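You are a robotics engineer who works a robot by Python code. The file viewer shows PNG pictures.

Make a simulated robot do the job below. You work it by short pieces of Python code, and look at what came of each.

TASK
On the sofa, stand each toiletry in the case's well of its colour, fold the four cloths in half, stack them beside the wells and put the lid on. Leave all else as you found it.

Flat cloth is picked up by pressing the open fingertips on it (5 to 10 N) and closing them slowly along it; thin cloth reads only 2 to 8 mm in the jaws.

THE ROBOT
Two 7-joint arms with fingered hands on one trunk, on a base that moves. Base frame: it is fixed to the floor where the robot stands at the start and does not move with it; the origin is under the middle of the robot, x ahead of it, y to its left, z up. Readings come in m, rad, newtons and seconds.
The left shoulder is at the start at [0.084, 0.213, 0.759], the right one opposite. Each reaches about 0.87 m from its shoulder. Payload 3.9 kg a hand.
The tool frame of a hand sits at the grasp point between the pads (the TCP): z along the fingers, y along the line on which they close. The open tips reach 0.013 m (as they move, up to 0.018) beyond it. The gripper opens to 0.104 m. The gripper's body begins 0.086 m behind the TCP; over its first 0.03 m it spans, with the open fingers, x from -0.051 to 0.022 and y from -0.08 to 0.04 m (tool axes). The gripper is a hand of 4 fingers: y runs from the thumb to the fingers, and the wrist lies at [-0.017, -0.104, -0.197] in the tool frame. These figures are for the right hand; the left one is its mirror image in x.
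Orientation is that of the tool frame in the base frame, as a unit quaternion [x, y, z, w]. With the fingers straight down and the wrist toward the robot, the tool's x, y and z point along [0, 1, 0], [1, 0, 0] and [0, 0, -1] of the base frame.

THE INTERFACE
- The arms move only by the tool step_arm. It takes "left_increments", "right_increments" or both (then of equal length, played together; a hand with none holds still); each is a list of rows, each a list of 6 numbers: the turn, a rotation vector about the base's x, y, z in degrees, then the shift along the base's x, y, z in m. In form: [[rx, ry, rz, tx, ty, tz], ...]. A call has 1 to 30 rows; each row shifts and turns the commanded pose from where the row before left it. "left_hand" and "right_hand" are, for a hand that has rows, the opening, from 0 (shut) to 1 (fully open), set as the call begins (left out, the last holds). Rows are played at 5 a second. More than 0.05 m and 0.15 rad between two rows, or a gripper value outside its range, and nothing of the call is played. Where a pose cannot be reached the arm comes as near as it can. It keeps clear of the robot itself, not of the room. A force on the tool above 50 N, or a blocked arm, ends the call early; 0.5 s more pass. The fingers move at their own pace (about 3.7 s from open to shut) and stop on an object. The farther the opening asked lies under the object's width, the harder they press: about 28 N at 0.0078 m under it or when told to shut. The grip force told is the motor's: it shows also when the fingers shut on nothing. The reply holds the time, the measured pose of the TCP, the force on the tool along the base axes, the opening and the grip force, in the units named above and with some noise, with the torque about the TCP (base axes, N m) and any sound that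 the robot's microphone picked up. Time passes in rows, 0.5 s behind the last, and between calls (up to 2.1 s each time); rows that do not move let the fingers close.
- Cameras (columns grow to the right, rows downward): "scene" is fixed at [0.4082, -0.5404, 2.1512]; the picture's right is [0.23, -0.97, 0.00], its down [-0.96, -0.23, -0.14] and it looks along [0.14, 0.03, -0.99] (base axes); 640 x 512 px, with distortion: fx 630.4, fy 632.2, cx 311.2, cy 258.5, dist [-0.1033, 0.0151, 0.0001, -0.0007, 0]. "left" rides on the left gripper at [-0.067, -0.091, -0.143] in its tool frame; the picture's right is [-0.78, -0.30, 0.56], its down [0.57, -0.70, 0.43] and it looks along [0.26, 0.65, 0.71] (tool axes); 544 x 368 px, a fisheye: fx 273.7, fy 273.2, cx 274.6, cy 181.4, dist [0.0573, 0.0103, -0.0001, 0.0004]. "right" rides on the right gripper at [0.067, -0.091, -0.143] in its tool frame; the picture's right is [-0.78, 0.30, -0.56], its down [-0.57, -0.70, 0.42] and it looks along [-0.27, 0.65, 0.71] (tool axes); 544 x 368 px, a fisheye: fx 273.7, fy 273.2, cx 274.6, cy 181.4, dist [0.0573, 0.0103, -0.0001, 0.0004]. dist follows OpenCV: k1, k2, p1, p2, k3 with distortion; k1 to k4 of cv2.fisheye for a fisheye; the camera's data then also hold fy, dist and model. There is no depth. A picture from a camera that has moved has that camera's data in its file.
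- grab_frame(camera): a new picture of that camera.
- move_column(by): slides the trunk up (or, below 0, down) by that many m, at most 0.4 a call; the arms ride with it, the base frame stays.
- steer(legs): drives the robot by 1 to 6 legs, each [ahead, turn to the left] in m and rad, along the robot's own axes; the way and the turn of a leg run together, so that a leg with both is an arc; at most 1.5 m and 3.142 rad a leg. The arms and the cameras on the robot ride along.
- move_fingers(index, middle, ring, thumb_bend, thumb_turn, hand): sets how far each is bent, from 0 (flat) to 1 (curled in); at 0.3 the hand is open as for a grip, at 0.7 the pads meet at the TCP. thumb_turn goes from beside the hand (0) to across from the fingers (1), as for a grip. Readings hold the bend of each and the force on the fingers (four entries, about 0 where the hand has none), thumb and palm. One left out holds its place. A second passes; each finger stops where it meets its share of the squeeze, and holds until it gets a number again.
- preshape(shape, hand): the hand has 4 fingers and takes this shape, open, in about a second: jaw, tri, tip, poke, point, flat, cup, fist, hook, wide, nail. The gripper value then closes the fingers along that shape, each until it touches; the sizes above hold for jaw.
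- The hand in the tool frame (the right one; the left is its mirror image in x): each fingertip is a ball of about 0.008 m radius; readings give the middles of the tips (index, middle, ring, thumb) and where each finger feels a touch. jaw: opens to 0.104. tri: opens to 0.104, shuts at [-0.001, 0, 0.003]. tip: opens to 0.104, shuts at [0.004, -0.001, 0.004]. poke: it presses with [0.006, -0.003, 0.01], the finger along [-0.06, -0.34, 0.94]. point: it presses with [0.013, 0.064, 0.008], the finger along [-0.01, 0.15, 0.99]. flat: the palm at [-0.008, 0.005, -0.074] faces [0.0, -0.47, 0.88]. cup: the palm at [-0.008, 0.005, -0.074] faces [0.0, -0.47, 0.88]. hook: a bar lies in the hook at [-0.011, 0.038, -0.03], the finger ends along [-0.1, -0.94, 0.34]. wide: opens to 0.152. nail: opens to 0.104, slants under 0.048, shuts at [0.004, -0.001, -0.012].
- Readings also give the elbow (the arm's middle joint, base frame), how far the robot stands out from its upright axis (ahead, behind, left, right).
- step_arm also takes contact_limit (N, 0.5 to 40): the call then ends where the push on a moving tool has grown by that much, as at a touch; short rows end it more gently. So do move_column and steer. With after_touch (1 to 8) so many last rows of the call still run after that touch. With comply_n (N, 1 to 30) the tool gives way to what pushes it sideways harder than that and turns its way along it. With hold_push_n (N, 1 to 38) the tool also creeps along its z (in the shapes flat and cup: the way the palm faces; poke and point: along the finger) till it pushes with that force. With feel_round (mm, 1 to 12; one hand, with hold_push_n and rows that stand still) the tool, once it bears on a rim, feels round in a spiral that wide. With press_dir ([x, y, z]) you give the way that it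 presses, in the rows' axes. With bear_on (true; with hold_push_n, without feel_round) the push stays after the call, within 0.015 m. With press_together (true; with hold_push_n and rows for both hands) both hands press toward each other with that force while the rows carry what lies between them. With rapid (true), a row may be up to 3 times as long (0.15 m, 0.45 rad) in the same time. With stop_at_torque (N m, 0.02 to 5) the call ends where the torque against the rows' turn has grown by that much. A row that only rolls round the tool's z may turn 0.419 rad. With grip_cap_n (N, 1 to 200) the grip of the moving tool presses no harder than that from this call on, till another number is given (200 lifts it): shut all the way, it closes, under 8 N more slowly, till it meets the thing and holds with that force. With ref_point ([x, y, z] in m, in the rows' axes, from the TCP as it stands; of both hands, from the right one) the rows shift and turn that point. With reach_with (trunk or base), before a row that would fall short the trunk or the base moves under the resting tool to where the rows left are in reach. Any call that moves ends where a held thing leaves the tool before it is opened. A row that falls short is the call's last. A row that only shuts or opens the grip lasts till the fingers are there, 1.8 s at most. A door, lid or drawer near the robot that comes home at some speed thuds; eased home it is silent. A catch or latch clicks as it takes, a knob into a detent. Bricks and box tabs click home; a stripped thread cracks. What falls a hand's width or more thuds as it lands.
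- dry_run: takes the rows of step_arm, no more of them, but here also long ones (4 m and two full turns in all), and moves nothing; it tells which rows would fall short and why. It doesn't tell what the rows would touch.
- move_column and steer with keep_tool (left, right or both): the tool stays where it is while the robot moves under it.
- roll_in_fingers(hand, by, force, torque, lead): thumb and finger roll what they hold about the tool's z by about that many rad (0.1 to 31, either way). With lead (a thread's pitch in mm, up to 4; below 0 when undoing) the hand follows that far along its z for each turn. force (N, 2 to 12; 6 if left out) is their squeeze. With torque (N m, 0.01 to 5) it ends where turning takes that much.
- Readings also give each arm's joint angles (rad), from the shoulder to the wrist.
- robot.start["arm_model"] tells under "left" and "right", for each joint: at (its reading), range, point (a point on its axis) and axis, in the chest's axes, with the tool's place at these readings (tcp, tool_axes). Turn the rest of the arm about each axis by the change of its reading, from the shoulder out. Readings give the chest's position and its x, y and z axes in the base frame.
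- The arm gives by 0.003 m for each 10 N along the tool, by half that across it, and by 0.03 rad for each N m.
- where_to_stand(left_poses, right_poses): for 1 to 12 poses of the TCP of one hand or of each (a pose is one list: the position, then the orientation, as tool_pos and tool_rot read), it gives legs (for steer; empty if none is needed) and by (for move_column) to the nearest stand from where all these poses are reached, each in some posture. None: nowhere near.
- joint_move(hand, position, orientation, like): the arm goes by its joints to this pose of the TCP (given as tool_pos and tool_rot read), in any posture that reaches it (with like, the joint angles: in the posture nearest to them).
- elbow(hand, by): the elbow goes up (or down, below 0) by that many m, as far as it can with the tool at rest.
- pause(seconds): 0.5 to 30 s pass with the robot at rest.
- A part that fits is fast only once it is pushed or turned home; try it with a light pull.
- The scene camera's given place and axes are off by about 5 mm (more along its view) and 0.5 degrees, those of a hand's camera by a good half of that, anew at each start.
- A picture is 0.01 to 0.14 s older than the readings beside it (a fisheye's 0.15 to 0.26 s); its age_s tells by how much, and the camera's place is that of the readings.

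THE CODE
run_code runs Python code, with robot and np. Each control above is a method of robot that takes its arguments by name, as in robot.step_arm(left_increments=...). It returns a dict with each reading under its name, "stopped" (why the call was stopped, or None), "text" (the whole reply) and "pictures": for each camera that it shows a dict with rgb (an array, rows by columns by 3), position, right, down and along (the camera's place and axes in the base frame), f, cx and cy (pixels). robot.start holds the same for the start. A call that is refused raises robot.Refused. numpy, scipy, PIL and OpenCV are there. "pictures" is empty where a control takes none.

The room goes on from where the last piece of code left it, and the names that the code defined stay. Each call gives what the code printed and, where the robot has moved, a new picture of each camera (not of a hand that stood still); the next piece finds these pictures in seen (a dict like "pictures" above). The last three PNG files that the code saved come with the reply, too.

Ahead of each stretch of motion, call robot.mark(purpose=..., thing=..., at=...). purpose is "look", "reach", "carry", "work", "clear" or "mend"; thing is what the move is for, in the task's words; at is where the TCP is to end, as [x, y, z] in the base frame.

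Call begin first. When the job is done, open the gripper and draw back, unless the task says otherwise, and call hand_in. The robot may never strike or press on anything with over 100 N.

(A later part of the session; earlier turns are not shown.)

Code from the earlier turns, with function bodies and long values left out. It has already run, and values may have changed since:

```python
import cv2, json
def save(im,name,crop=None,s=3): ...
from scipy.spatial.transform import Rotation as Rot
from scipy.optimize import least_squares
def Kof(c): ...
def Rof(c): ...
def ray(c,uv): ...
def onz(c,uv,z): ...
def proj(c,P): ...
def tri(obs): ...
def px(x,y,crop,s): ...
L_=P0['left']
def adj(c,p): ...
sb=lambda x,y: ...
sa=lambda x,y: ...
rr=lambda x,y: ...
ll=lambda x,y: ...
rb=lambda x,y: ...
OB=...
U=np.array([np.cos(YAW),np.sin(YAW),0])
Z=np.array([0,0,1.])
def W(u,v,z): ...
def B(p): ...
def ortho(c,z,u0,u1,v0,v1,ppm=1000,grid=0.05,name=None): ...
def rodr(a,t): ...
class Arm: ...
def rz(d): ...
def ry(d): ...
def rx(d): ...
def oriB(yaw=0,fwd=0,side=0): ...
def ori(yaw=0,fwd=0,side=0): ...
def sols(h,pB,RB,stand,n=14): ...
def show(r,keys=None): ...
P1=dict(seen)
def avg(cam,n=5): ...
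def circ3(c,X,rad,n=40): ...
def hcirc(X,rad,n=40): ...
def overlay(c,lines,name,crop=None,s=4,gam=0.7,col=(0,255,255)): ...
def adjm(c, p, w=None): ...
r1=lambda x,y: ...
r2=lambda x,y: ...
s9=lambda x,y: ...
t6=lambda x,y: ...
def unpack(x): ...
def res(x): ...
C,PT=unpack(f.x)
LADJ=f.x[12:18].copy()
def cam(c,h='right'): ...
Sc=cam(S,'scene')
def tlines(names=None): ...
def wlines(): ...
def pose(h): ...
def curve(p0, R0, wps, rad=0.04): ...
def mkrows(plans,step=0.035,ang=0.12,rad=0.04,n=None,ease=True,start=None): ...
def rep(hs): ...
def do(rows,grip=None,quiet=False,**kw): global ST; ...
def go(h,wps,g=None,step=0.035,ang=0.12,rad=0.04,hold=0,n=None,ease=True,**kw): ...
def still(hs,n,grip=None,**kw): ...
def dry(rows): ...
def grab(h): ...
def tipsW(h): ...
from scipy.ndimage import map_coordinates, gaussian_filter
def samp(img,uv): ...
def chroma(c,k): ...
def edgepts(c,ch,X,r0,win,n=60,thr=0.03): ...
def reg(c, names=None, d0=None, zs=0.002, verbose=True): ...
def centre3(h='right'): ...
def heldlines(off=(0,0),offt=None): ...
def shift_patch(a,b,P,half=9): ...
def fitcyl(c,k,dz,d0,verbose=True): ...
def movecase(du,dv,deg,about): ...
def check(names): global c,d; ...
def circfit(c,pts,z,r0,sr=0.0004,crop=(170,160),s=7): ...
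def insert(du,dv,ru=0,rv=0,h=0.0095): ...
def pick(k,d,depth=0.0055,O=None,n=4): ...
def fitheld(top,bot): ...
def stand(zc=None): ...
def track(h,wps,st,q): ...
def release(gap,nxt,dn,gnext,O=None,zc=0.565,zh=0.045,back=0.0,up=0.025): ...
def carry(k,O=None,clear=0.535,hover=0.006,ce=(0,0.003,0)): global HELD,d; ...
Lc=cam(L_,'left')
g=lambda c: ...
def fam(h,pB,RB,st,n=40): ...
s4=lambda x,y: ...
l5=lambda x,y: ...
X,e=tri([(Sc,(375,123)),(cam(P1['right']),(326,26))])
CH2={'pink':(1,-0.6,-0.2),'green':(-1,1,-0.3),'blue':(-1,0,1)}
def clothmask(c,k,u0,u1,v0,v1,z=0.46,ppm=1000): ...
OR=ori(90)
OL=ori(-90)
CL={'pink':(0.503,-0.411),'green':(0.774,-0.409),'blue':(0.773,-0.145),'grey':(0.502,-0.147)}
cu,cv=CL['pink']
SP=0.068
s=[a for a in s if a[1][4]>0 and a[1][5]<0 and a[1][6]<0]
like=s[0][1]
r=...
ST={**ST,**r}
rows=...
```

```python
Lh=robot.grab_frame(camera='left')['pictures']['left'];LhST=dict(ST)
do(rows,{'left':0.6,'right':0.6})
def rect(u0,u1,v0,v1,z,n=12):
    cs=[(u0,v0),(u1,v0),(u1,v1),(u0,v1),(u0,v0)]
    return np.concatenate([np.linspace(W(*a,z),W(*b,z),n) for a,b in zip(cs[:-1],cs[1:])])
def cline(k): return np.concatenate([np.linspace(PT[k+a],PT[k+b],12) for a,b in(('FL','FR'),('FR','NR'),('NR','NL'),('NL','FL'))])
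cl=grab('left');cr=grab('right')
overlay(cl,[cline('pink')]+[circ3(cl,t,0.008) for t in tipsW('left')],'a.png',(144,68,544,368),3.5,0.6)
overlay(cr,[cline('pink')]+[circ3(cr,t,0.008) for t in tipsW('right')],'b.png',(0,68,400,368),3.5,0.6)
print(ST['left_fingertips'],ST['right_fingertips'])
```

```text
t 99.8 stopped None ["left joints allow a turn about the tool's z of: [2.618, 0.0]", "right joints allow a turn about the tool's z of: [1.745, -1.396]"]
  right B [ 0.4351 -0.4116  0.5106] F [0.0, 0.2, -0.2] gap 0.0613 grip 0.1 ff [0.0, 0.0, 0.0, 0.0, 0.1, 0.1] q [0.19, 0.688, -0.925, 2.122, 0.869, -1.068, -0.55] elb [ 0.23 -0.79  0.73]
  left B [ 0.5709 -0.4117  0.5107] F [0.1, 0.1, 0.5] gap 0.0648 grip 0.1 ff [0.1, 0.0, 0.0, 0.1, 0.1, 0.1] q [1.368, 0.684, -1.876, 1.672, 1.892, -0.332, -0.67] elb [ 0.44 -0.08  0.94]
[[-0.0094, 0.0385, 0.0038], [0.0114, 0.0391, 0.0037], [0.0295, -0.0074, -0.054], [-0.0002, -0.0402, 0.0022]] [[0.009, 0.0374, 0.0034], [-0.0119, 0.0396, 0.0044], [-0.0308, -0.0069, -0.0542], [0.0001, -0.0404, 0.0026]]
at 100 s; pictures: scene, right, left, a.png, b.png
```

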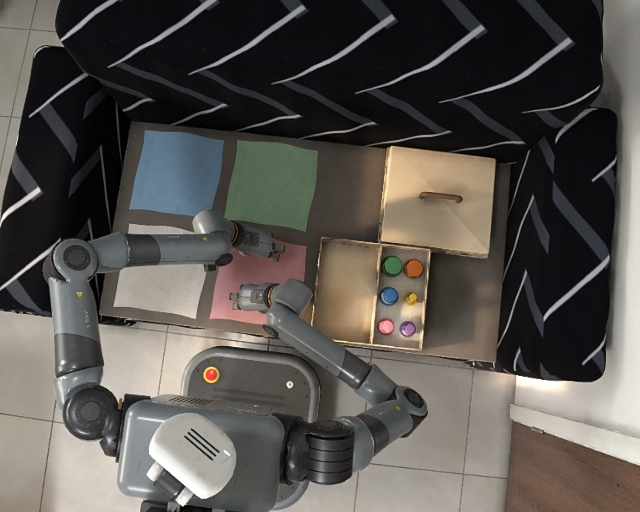

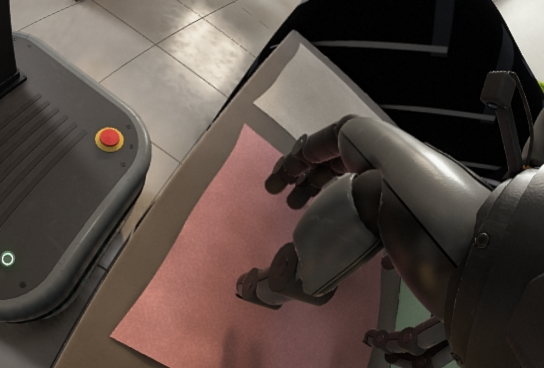

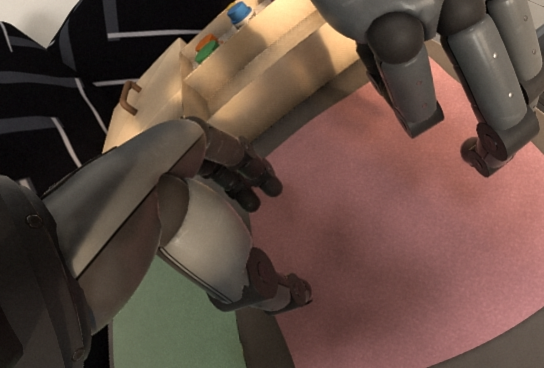

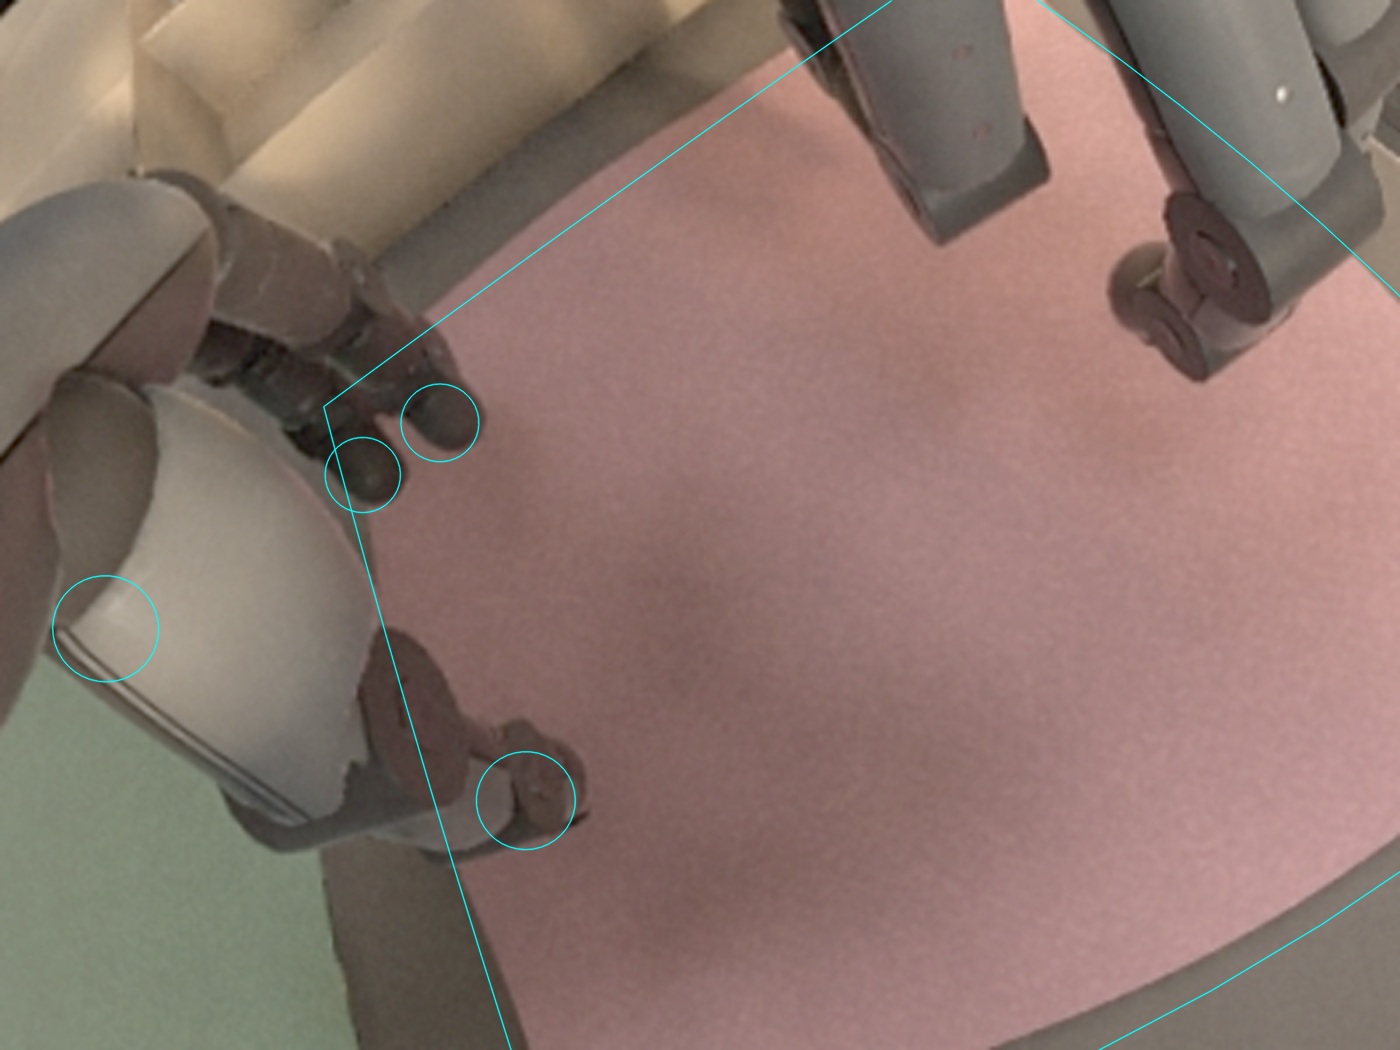

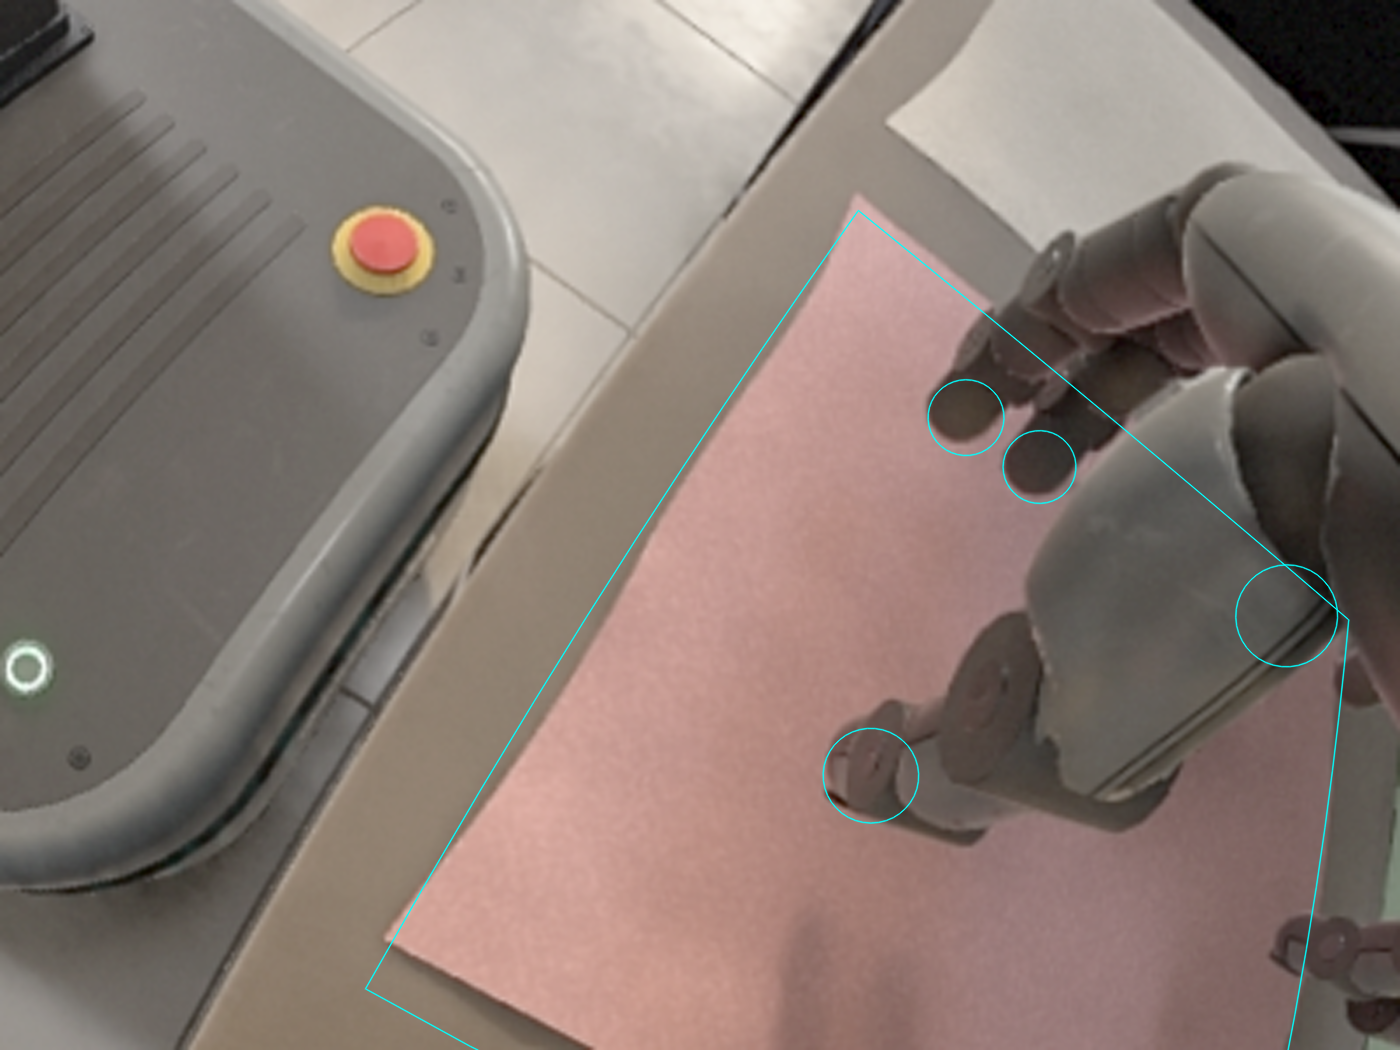

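```python
clraw=robot.grab_frame(camera='left')['pictures']['left'];tl=tipsW('left')
la=lambda x,y:px(x,y,(144,68),3.5);ra=lambda x,y:px(x,y,(0,68),3.5)
obsT=[(tl[0],la(447,413)),(tl[1],la(369,466)),(tl[3],la(536,783))]
lh={'pinkFR':(303.5,211),'pinkNR':(432,123.5),'pinkFL':(368,361),'greenNR':(284,229.5)}
def resL(x):
    r=[]
    for X,uv in obsT: r+=list((proj(adjm(clraw,x[:6]),X)-uv)/0.8)
    c0=adjm(L_,x[:6],np.r_[x[6:12]])
    for k,o in {**OB}.items():
        if 'l' in o: r+=list((proj(c0,PT[k])-o['l'])/0.5)
    return np.r_[r,x[:3]/0.008,x[3:6]/0.003,x[6:9]/0.005,x[9:12]/0.005]
f=least_squares(resL,np.r_[LADJ,np.zeros(6)]);print(f.x,f.fun[:6]);LADJ=f.x[:6].copy()
cl=cam(clraw,'left')
for z in(0.4562,0.4592,0.4622):
    print('right NL',B(onz(cr,ra(857,193),z)-PT['pinkNL'])*1000,'NR',B(onz(cr,ra(386,938),z)-PT['pinkNR'])*1000,'greyNR',B(onz(cr,ra(886,122),z)-PT['greyNR'])*1000)
    print('left right-edge',B(onz(cl,[la(430,312),la(600,175),la(785,50)],z))[:,:2].round(4).tolist(),'left-edge',B(onz(cl,[la(990,1048),la(1200,955),la(1398,836)],z))[:,:2].round(4).tolist())
ortho(cl,0.4592,0.36,0.68,-0.56,-0.26,2000,0.02,'a.png');ortho(cr,0.4592,0.36,0.68,-0.56,-0.26,2000,0.02,'b.png');ortho(Sc,0.4592,0.36,0.68,-0.56,-0.26,2000,0.02,'c.png');
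```

```text
[-0.0023  0.0013 -0.0076  0.0012  0.0012  0.0038 -0.0018 -0.0017  0.0029  0.003  -0.0017 -0.0023] [-0.1012  0.3441  0.6138 -0.0095 -0.3611 -0.1864]
right NL [-2.8667  9.0815 -3.0354] NR [-0.7758  9.5344 -3.0354] greyNR [-3.4945  9.5858 -3.0354]
left right-edge [[0.5741, -0.5333], [0.5079, -0.5361], [0.4423, -0.532]] left-edge [[0.5321, -0.3004], [0.4928, -0.2971], [0.4535, -0.2951]]
right NL [-3.1086  5.729  -0.0354] NR [-1.002   9.6672 -0.0354] greyNR [-3.6485  5.673  -0.0354]
left right-edge [[0.573, -0.53], [0.5079, -0.5328], [0.4432, -0.5287]] left-edge [[0.5317, -0.3008], [0.493, -0.2975], [0.4543, -0.2955]]
right NL [-3.3505  2.3765  2.9646] NR [-1.2283  9.8001  2.9646] greyNR [-3.8025  1.7602  2.9646]
left right-edge [[0.5719, -0.5268], [0.5078, -0.5295], [0.4442, -0.5255]] left-edge [[0.5312, -0.3011], [0.4932, -0.2979], [0.4551, -0.2959]]
at 100 s; pictures: a.png, b.png, c.png
```

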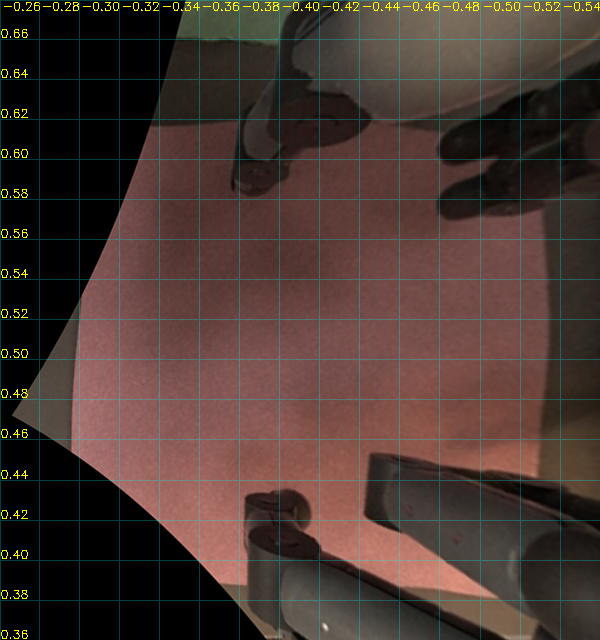

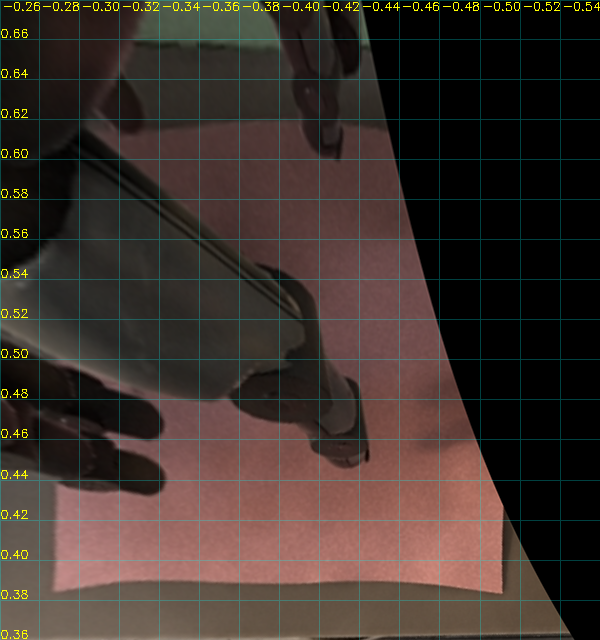

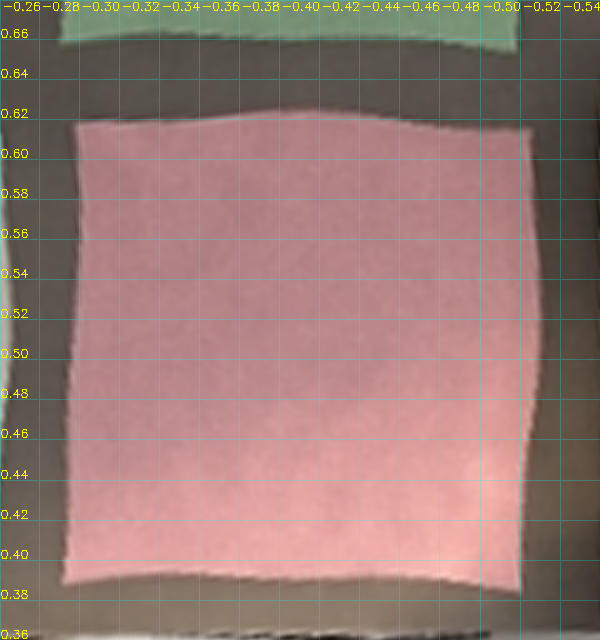

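```python
robot.mark(purpose='work',thing='pink cloth',at=list(W(cu,cv,0.472)))
rows=mkrows({'right':[(W(0.4335,-0.4005,0.485),ori(90,0,1)),(W(0.4335,-0.4005,0.4715),ori(90,0,1))],'left':[(W(0.571,-0.413,0.488),ori(-90,0,-1)),(W(0.571,-0.413,0.4765),ori(-90,0,-1))]},step=0.015)
do(rows)
still(['left','right'],6,hold_push_n=7)
print(ST['text'])
```

```text
t 100.9 stopped None ["left joints allow a turn about the tool's z of: [2.618, 0.0]", "right joints allow a turn about the tool's z of: [1.396, -1.222]"]
  right B [ 0.4333 -0.3994  0.4724] F [-0.3, 0.1, 3.5] gap 0.0616 grip 0.0 ff [0.0, 0.1, 0.1, 0.1, 0.0, 0.1] q [0.183, 0.634, -0.97, 2.004, 0.855, -0.979, -0.607] elb [ 0.23 -0.77  0.72]
  left B [ 0.5705 -0.4129  0.4771] F [0.2, 0.1, 0.4] gap 0.0648 grip 0.2 ff [0.0, 0.0, 0.0, 0.0, 0.1, 0.0] q [1.255, 0.641, -1.824, 1.574, 1.894, -0.337, -0.756] elb [ 0.44 -0.09  0.91]
t 102.6 stopped None ["left joints allow a turn about the tool's z of: [2.618, 0.0]", "right joints allow a turn about the tool's z of: [1.396, -1.222]"]
  left B [ 0.5715 -0.4127  0.4759] F [-1.2, 1.1, 7.8] gap 0.0591 grip 0.6 ff [0.0, 0.0, 0.0, 0.0, 0.3, 0.1] q [1.258, 0.634, -1.831, 1.569, 1.885, -0.335, -0.744] elb [ 0.44 -0.09  0.91]
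  right B [ 0.4334 -0.3993  0.4725] F [-0.6, -1.1, 7.9] gap 0.064 grip 10.5 ff [0.0, 0.0, 0.0, 0.0, 0.1, 0.0] q [0.185, 0.632, -0.972, 2.002, 0.846, -0.984, -0.6] elb [ 0.23 -0.77  0.72]
time: 102.6
left_tool_pos: [0.6127, -0.3486, 0.4759]
left_tool_rot: [0.998, 0.057, 0.003, 0.007]
left_force: [-1.2, 1.1, 7.8]
left_mean force: [-0.95, 0.65, 6.42]
left_ft_torque: [0.26, 0.1, 0.05]
left_finger_gap: 0.0591
left_gripper_force: 0.6
left_shape: tri
left_bend: [0.48, 0.49, 0.98, 0.47, 0.99]
left_finger forces: [0.0, 0.0, 0.0, 0.0, 0.3, 0.1]
left_fingertips: [[-0.0105, 0.0366, 0.0035], [0.0111, 0.0352, 0.0035], [0.03, -0.0073, -0.0576], [-0.0009, -0.0394, 0.0035]]
left_joint angles: [1.258, 0.634, -1.831, 1.569, 1.885, -0.335, -0.744]
left_elbow: [0.4439, -0.0411, 0.9051]
right_tool_pos: [0.474, -0.3502, 0.4725]
right_tool_rot: [-0.055, 0.998, 0.006, 0.001]
right_force: [-0.6, -1.1, 7.9]
right_mean force: [-0.57, -0.09, 6.64]
right_ft_torque: [-0.38, -0.01, -0.04]
right_finger_gap: 0.064
right_gripper_force: 10.5
right_shape: tri
right_bend: [0.47, 0.47, 0.95, 0.44, 0.99]
right_finger forces: [0.0, 0.0, 0.0, 0.0, 0.1, 0.0]
right_fingertips: [[0.009, 0.0374, 0.0034], [-0.0111, 0.038, 0.0048], [-0.0308, -0.0069, -0.0542], [0.0001, -0.0397, 0.0034]]
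right_joint angles: [0.185, 0.632, -0.972, 2.002, 0.846, -0.984, -0.6]
right_elbow: [0.3101, -0.744, 0.7212]
left joints allow a turn about the tool's z of: [2.618, 0.0]
right joints allow a turn about the tool's z of: [1.396, -1.222]
trunk travel left (down, up): [-0.416, 0.524]
robot x, y, heading: [0.1285, -0.3913, 0.115]
stands out: [0.55, 0.24, 0.39, 0.45]
chest position: [0.1253, -0.3908, 0.9608]
chest axes: [[0.9934, 0.1147, 0.0014], [-0.1147, 0.9934, -0.0001], [-0.0014, -0.0001, 1.0]]
at 103 s; pictures: scene, right, left
```

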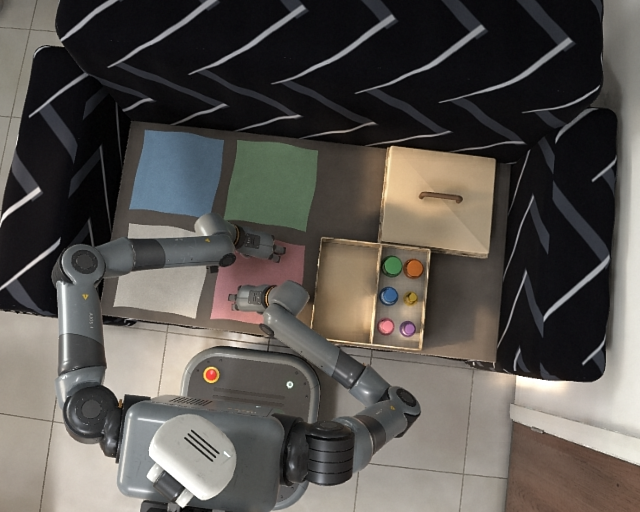

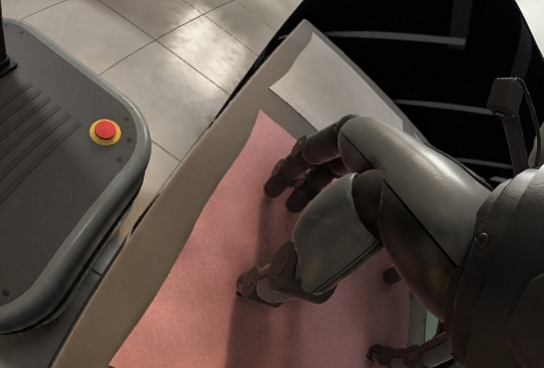

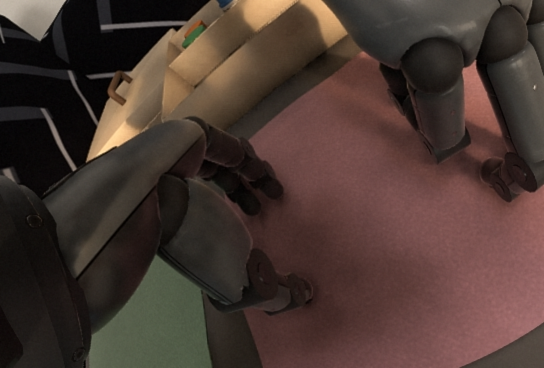

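```python
def lever():
    o={}
    for h in('left','right'):
        F=B(ST[h+'_force']);T=B(ST[h+'_ft_torque']);o[h]=(round(float(T[0]/F[2]),3),round(float(-T[1]/F[2]),3),round(float(F[2]),1))
    print('lever v,u,Fz',o);return o
lever()
do({'left':[[*(1.0*U),0,0,0]]*3+[[0]*6]*3,'right':[[*(-1.0*U),0,0,0]]*3+[[0]*6]*3},hold_push_n=7)
lever();print(ST['left_fingertips'],ST['right_fingertips'])
```

```text
lever v,u,Fz {'left': (0.035, -0.009, 7.8), 'right': (-0.048, -0.004, 7.9)}
t 103.7 stopped stopped in row 2 (right hand): the held thing left the tool; the commanded pose is now the measured one ["left joints allow a turn about the tool's z of: [2.618, 0.0]", "right joints allow a turn about the tool's z of: [1.571, -1.222]", 'stopped in row 2 (right hand): the held thing left the tool; the commanded pose is now the measured one']
  left B [ 0.5719 -0.4126  0.4761] F [0.2, -0.4, 2.7] gap 0.0575 grip 0.3 ff [0.0, 0.0, 0.0, 0.0, 0.0, 0.0] q [1.272, 0.634, -1.848, 1.578, 1.871, -0.323, -0.717] elb [ 0.44 -0.09  0.91]
  right B [ 0.4339 -0.4006  0.4723] F [0.0, 0.2, -0.1] gap 0.0626 grip 0.0 ff [0.0, 0.0, 0.0, 0.0, 0.0, 0.0] q [0.183, 0.635, -0.97, 2.005, 0.846, -0.983, -0.6] elb [ 0.23 -0.77  0.72]
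lever v,u,Fz {'left': (0.037, 0.004, 2.7), 'right': (0.188, 0.121, -0.1)}
[[-0.0103, 0.037, 0.0038], [0.0108, 0.0359, 0.0037], [0.0303, -0.0075, -0.0555], [-0.0001, -0.0363, 0.0035]] [[0.0096, 0.0399, 0.0033], [-0.0108, 0.0398, 0.0043], [-0.0308, -0.0069, -0.0542], [0.0005, -0.041, 0.0021]]
at 104 s; pictures: scene, right
```

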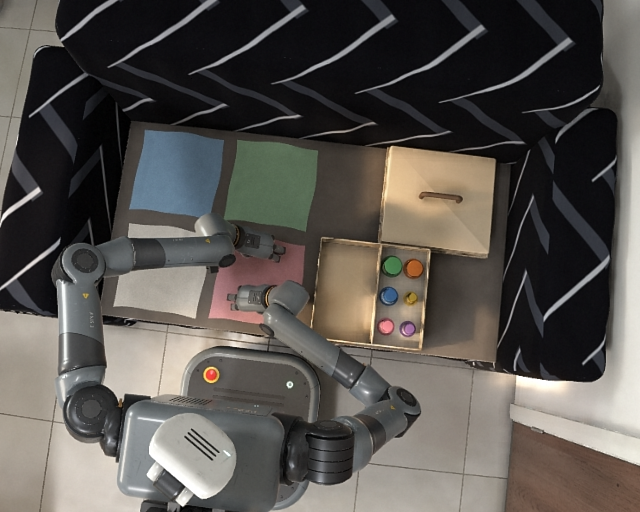

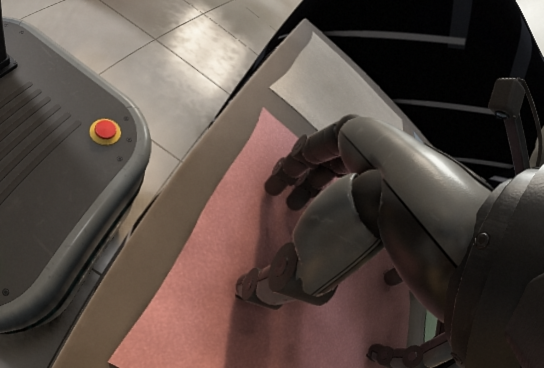

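```python
def tilt(h,yaw): return B(Rot.from_matrix(pose(h)[1]@ori(yaw).T).as_rotvec(degrees=True))
print(tilt('left',-90),tilt('right',90))
pl,pr=pose('left')[0],pose('right')[0]
rows=mkrows({'left':[(pl-Z*0.001,ori(-90,0,2))],'right':[(pr-Z*0.001,ori(90,0,-2))]},n=2)
for h in rows: rows[h]+=[[0]*6]*5
do(rows,hold_push_n=7)
lever();print(tilt('left',-90),tilt('right',90));print(ST['left_fingertips'],ST['right_fingertips'])
```

```text
[-0.4826 -0.433   0.4521] [ 0.68   -0.1515 -0.0119]
t 105.6 stopped None ["left joints allow a turn about the tool's z of: [1.571, 0.0]", "right joints allow a turn about the tool's z of: [1.571, -1.047]"]
  left B [ 0.5724 -0.4122  0.4769] F [-0.9, 1.9, 6.7] gap 0.0645 grip 0.0 ff [0.1, 0.0, 0.0, 0.0, 0.0, 0.1] q [1.295, 0.611, -1.864, 1.564, 1.862, -0.349, -0.684] elb [ 0.44 -0.1   0.91]
  right B [ 0.4345 -0.3994  0.4734] F [-1.5, 0.3, 5.7] gap 0.0621 grip 0.1 ff [0.1, 0.0, 0.0, 0.0, 0.0, 0.0] q [0.201, 0.62, -0.984, 2.0, 0.817, -1.018, -0.567] elb [ 0.23 -0.77  0.72]
lever v,u,Fz {'left': (-0.041, 0.002, 6.7), 'right': (0.044, 0.005, 5.7)}
[ 1.5006  0.1484 -0.0057] [-1.2654 -0.0463  0.2232]
[[-0.01, 0.0394, 0.0038], [0.0096, 0.0397, 0.0036], [0.0301, -0.007, -0.0541], [0.0009, -0.0395, 0.0032]] [[0.0092, 0.0396, 0.0036], [-0.0108, 0.0398, 0.0043], [-0.0308, -0.0069, -0.0542], [-0.0006, -0.0398, 0.0033]]
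at 106 s; pictures: scene, left
```

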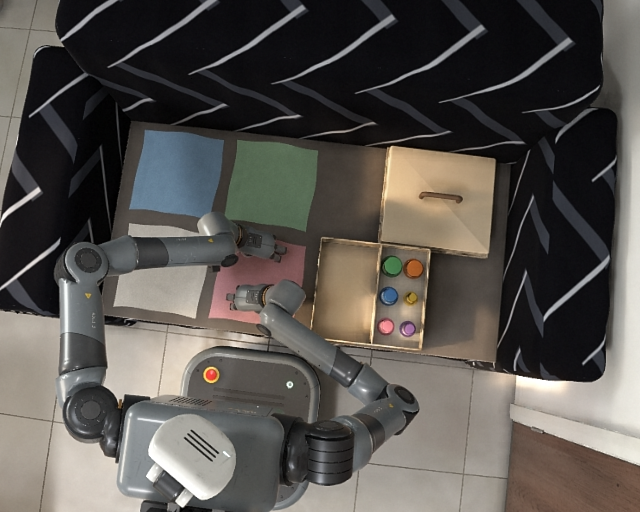

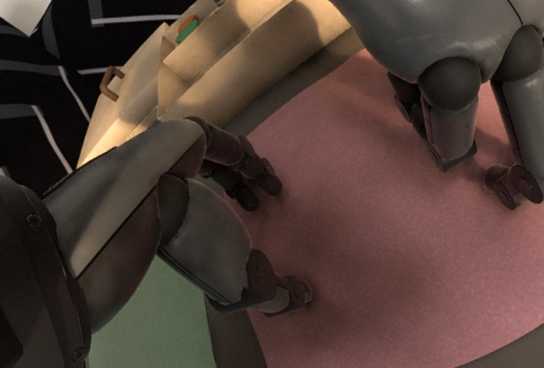

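```python
pl,pr=pose('left')[0],pose('right')[0]
rows=mkrows({'left':[(pl-Z*0.0025,ori(-90,0,-0.2))],'right':[(pr-Z*0.0025,ori(90,0,0.2))]},n=1)
for h in rows: rows[h]+=[[0]*6]*4
do(rows,hold_push_n=9)
lever();print(tilt('left',-90),tilt('right',90))
still(['left','right'],14,{'left':0,'right':0},hold_push_n=9,grip_cap_n=20)
lever();print(ST['left_fingertips'],ST['right_fingertips'])
def views(crop_scene=(90,110,400,360),s=4):
    global cl,cr,cs
    cl=grab('left');cr=grab('right');cs=grab('scene')
    overlay(cl,[],'a.png',None,2.4,0.6);overlay(cr,[],'b.png',None,2.4,0.6);overlay(cs,[],'c.png',crop_scene,s,0.8)
views()
```

```text
t 106.9 stopped None ["left joints allow a turn about the tool's z of: [1.745, 0.0]", "right joints allow a turn about the tool's z of: [1.571, -1.222]"]
  left B [ 0.5726 -0.4131  0.4759] F [-0.8, 0.1, 8.5] gap 0.0637 grip 0.0 ff [0.1, 0.1, 0.0, 0.0, 0.1, 0.1] q [1.264, 0.627, -1.834, 1.564, 1.873, -0.344, -0.731] elb [ 0.44 -0.09  0.9 ]
  right B [ 0.4344 -0.3987  0.4719] F [-1.5, -1.6, 9.3] gap 0.0618 grip 0.1 ff [0.0, 0.0, 0.0, 0.0, 0.0, 0.1] q [0.19, 0.627, -0.977, 1.998, 0.836, -0.988, -0.59] elb [ 0.23 -0.77  0.72]
lever v,u,Fz {'left': (-0.032, 0.007, 8.5), 'right': (0.041, 0.001, 9.3)}
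[-0.1391 -0.4513 -0.0119] [ 0.2164 -0.2411 -0.1263]
t 112.3 stopped None ["left joints allow a turn about the tool's z of: [1.745, 0.0]", "right joints allow a turn about the tool's z of: [1.571, -1.222]"]
  left B [ 0.5714 -0.4147  0.4752] F [-1.6, -2.5, 8.0] gap 0.0113 grip 20.1 ff [0.1, 0.0, 0.0, 0.1, 0.1, 0.0] q [1.26, 0.623, -1.833, 1.564, 1.866, -0.346, -0.726] elb [ 0.44 -0.09  0.9 ]
  right B [ 0.4361 -0.3979  0.4719] F [1.7, 2.4, 9.8] gap 0.0 grip 20.2 ff [0.0, 0.0, 0.0, 0.1, 0.0, 0.0] q [0.195, 0.621, -0.981, 1.995, 0.826, -0.993, -0.581] elb [ 0.23 -0.77  0.72]
lever v,u,Fz {'left': (-0.02, -0.01, 8.0), 'right': (0.004, 0.006, 9.8)}
[[-0.008, 0.0176, 0.0022], [0.0111, 0.0098, 0.003], [0.0301, -0.0035, -0.0644], [-0.0027, 0.0009, -0.0015]] [[0.0077, 0.01, 0.0022], [-0.0111, -0.0012, 0.0033], [-0.03, -0.0043, -0.0651], [0.0003, 0.0014, -0.0008]]
at 112 s; pictures: scene, right, left, a.png, b.png, c.png
```

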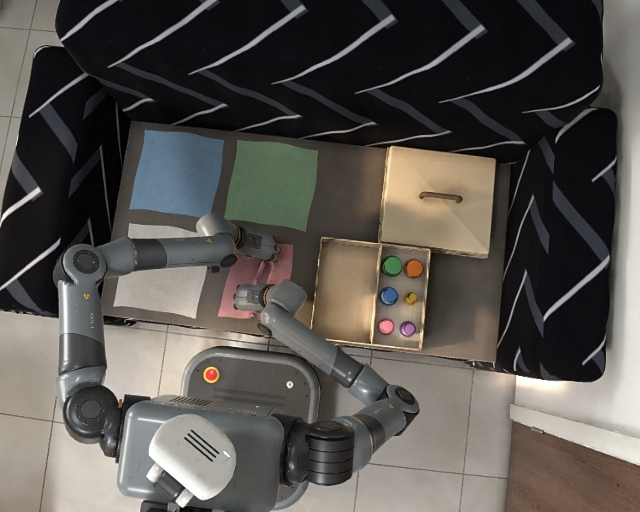

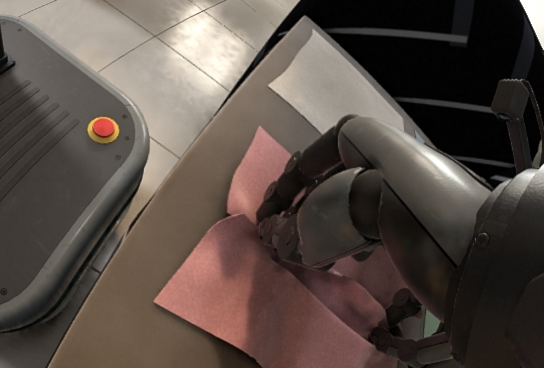

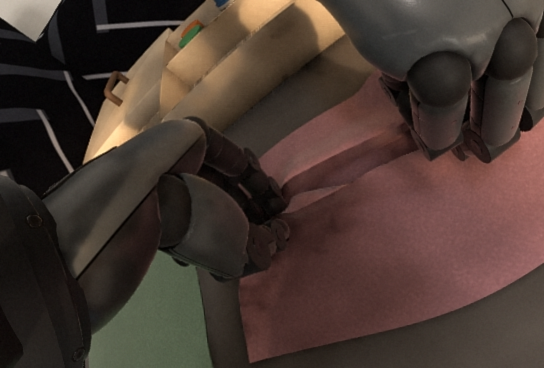

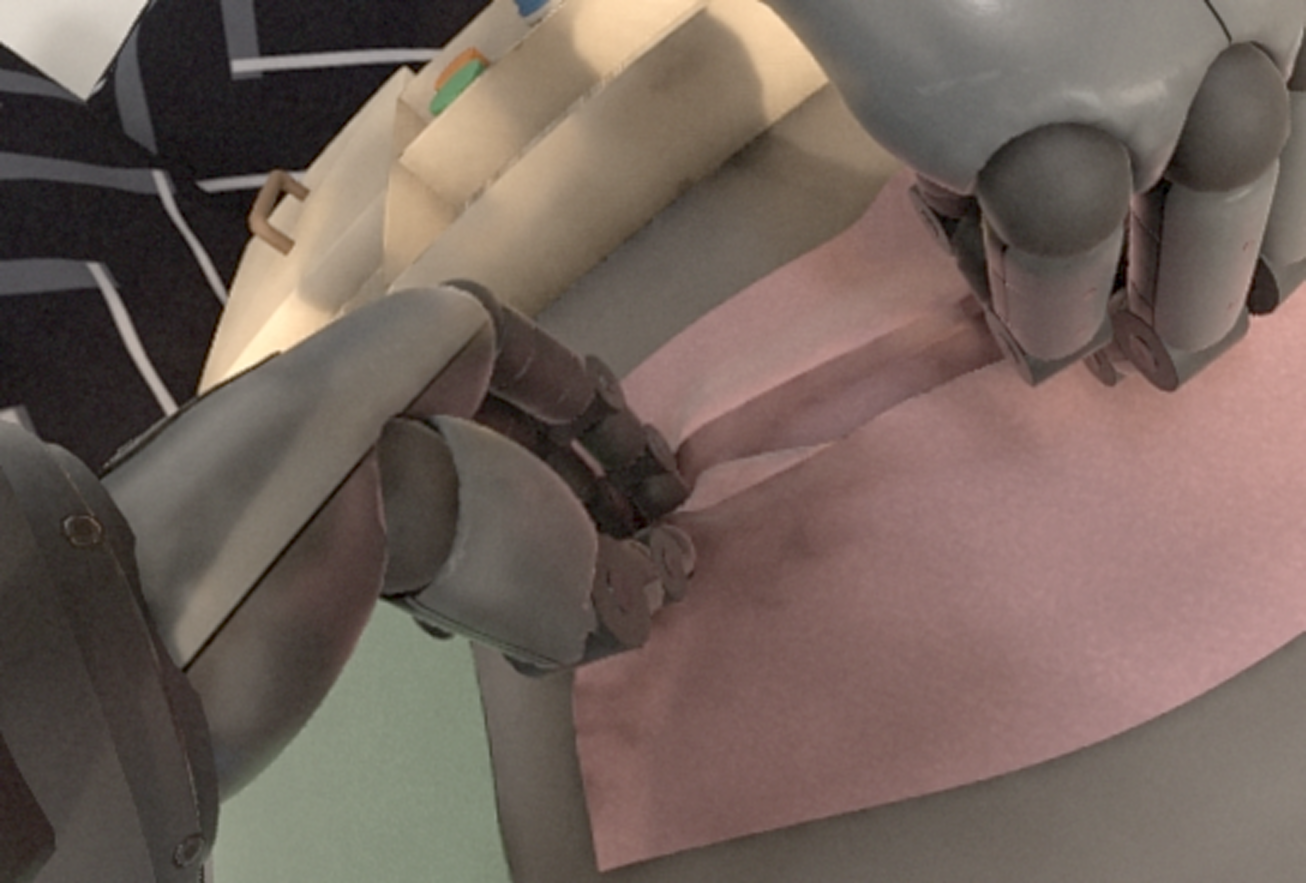

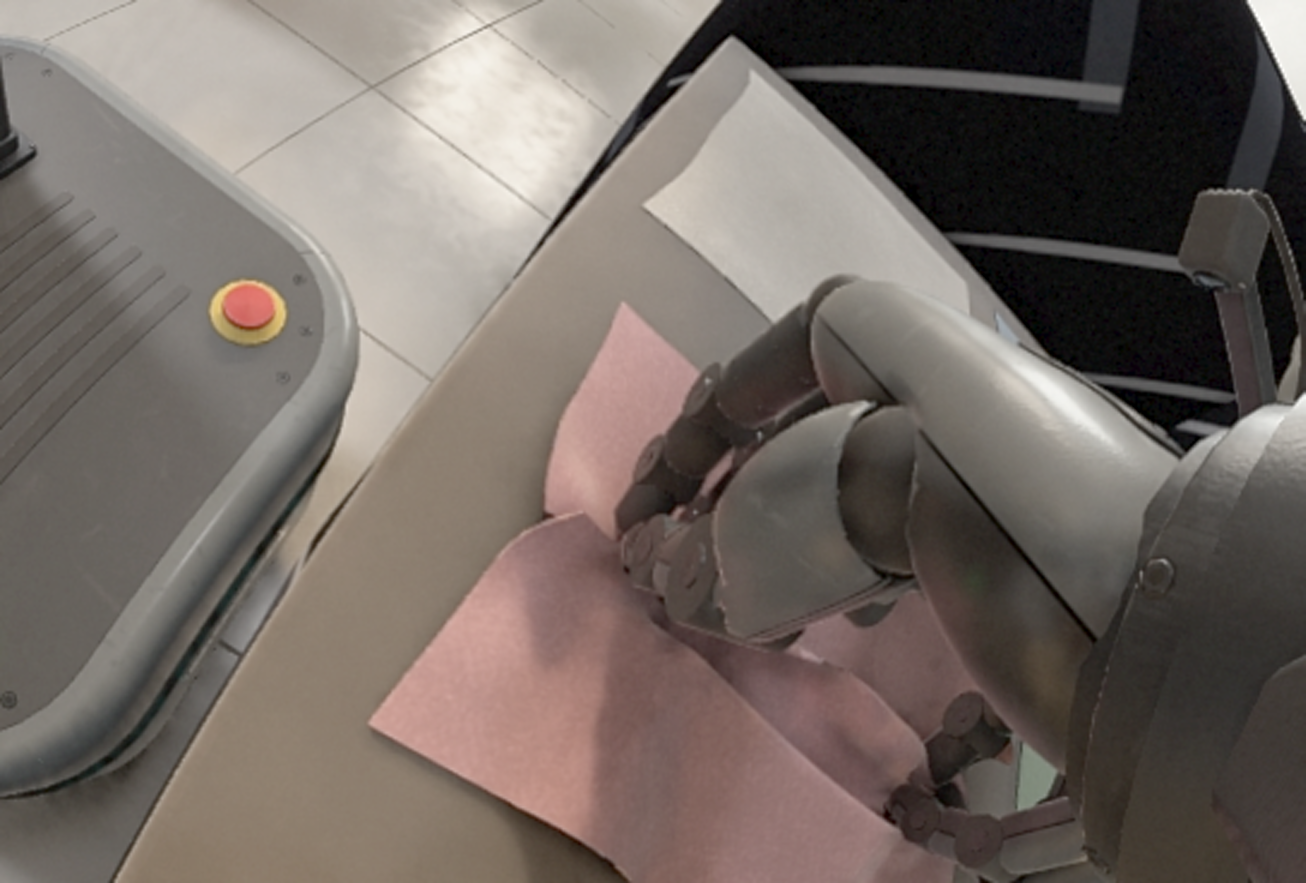

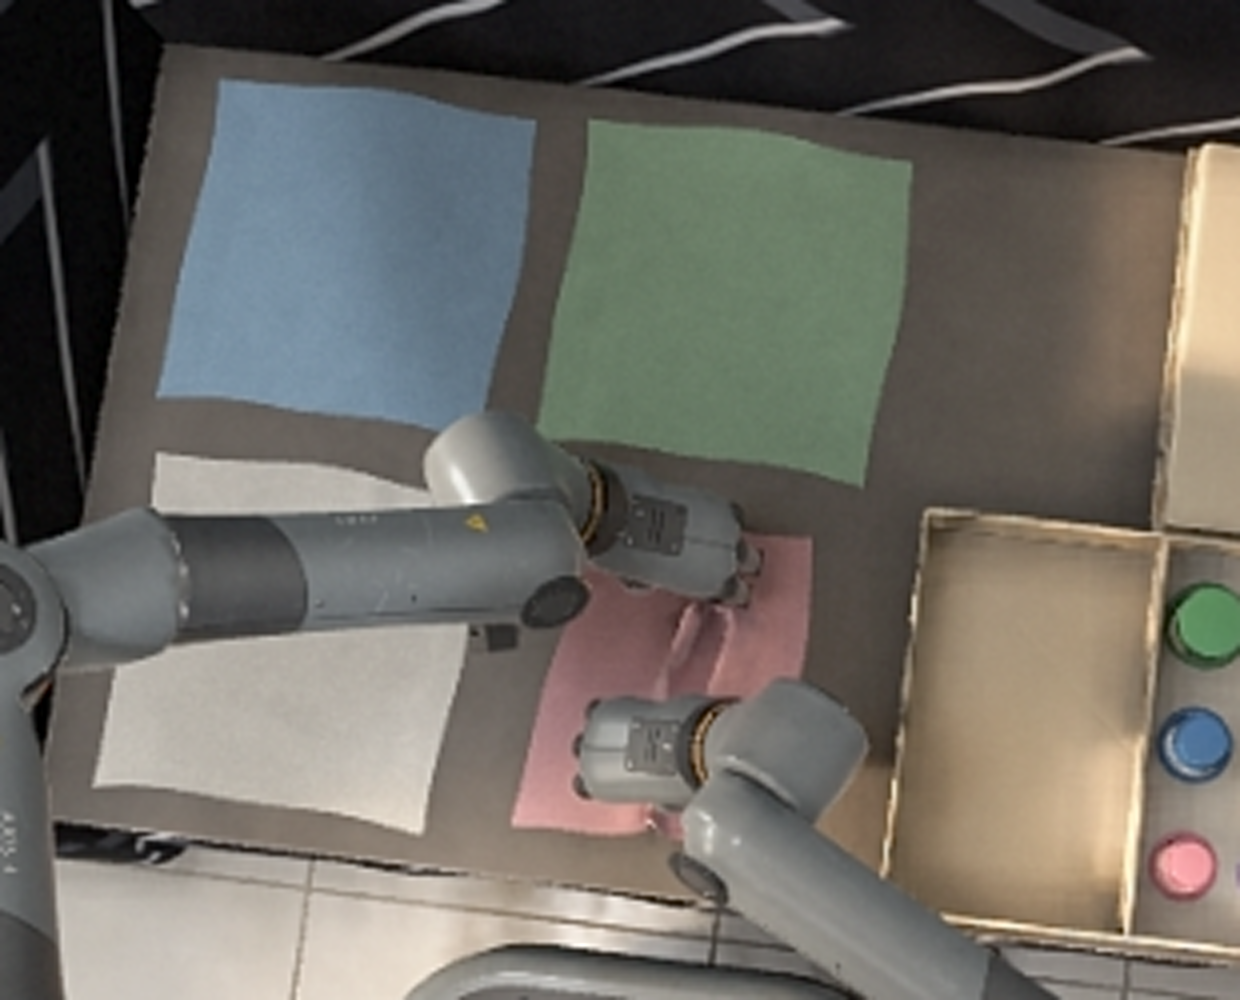

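```python
def both(ds,**kw):
    rows=[[0,0,0,*W(*x)] for x in ds];return do({'left':rows,'right':rows},**kw)
both([(0,0,0.004),(0,0,0.008),(0,0,0.012),(0,0,0.016),(0,-0.002,0.018),(0,-0.006,0.018),(0,-0.012,0.016),(0,-0.016,0.014),(0,-0.016,0.01),(0,-0.012,0.004),(0,-0.006,0)])
print(ST['left_fingertips'],ST['right_fingertips'])
views()
```

```text
t 113.5 stopped stopped in row 5 (right hand): the held thing left the tool; the commanded pose is now the measured one ["left joints allow a turn about the tool's z of: [2.618, 0.0]", "right joints allow a turn about the tool's z of: [1.745, -1.222]", 'stopped in row 5 (right hand): the held thing left the tool; the commanded pose is now the measured one']
  left B [ 0.5716 -0.4131  0.5162] F [0.3, 0.1, 0.6] gap 0.0076 grip 19.6 ff [0.0, 0.0, 0.0, 0.0, 0.0, 0.0] q [1.351, 0.698, -1.845, 1.686, 1.834, -0.356, -0.625] elb [ 0.44 -0.08  0.94]
  right B [ 0.4338 -0.4015  0.5113] F [0.1, 0.3, -0.5] gap 0.0 grip 19.8 ff [0.1, 0.0, 0.1, 0.1, 0.0, 0.0] q [0.206, 0.663, -0.946, 2.114, 0.841, -1.077, -0.513] elb [ 0.23 -0.78  0.73]
[[-0.0078, 0.0156, 0.0029], [0.0109, 0.0089, 0.004], [0.0301, -0.0035, -0.0644], [-0.0036, 0.0002, -0.0005]] [[0.008, 0.012, 0.0032], [-0.0113, -0.0073, -0.0012], [-0.03, -0.0043, -0.0651], [0.0009, 0.0034, -0.0011]]
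at 114 s; pictures: scene, right, left, a.png, b.png, c.png
```

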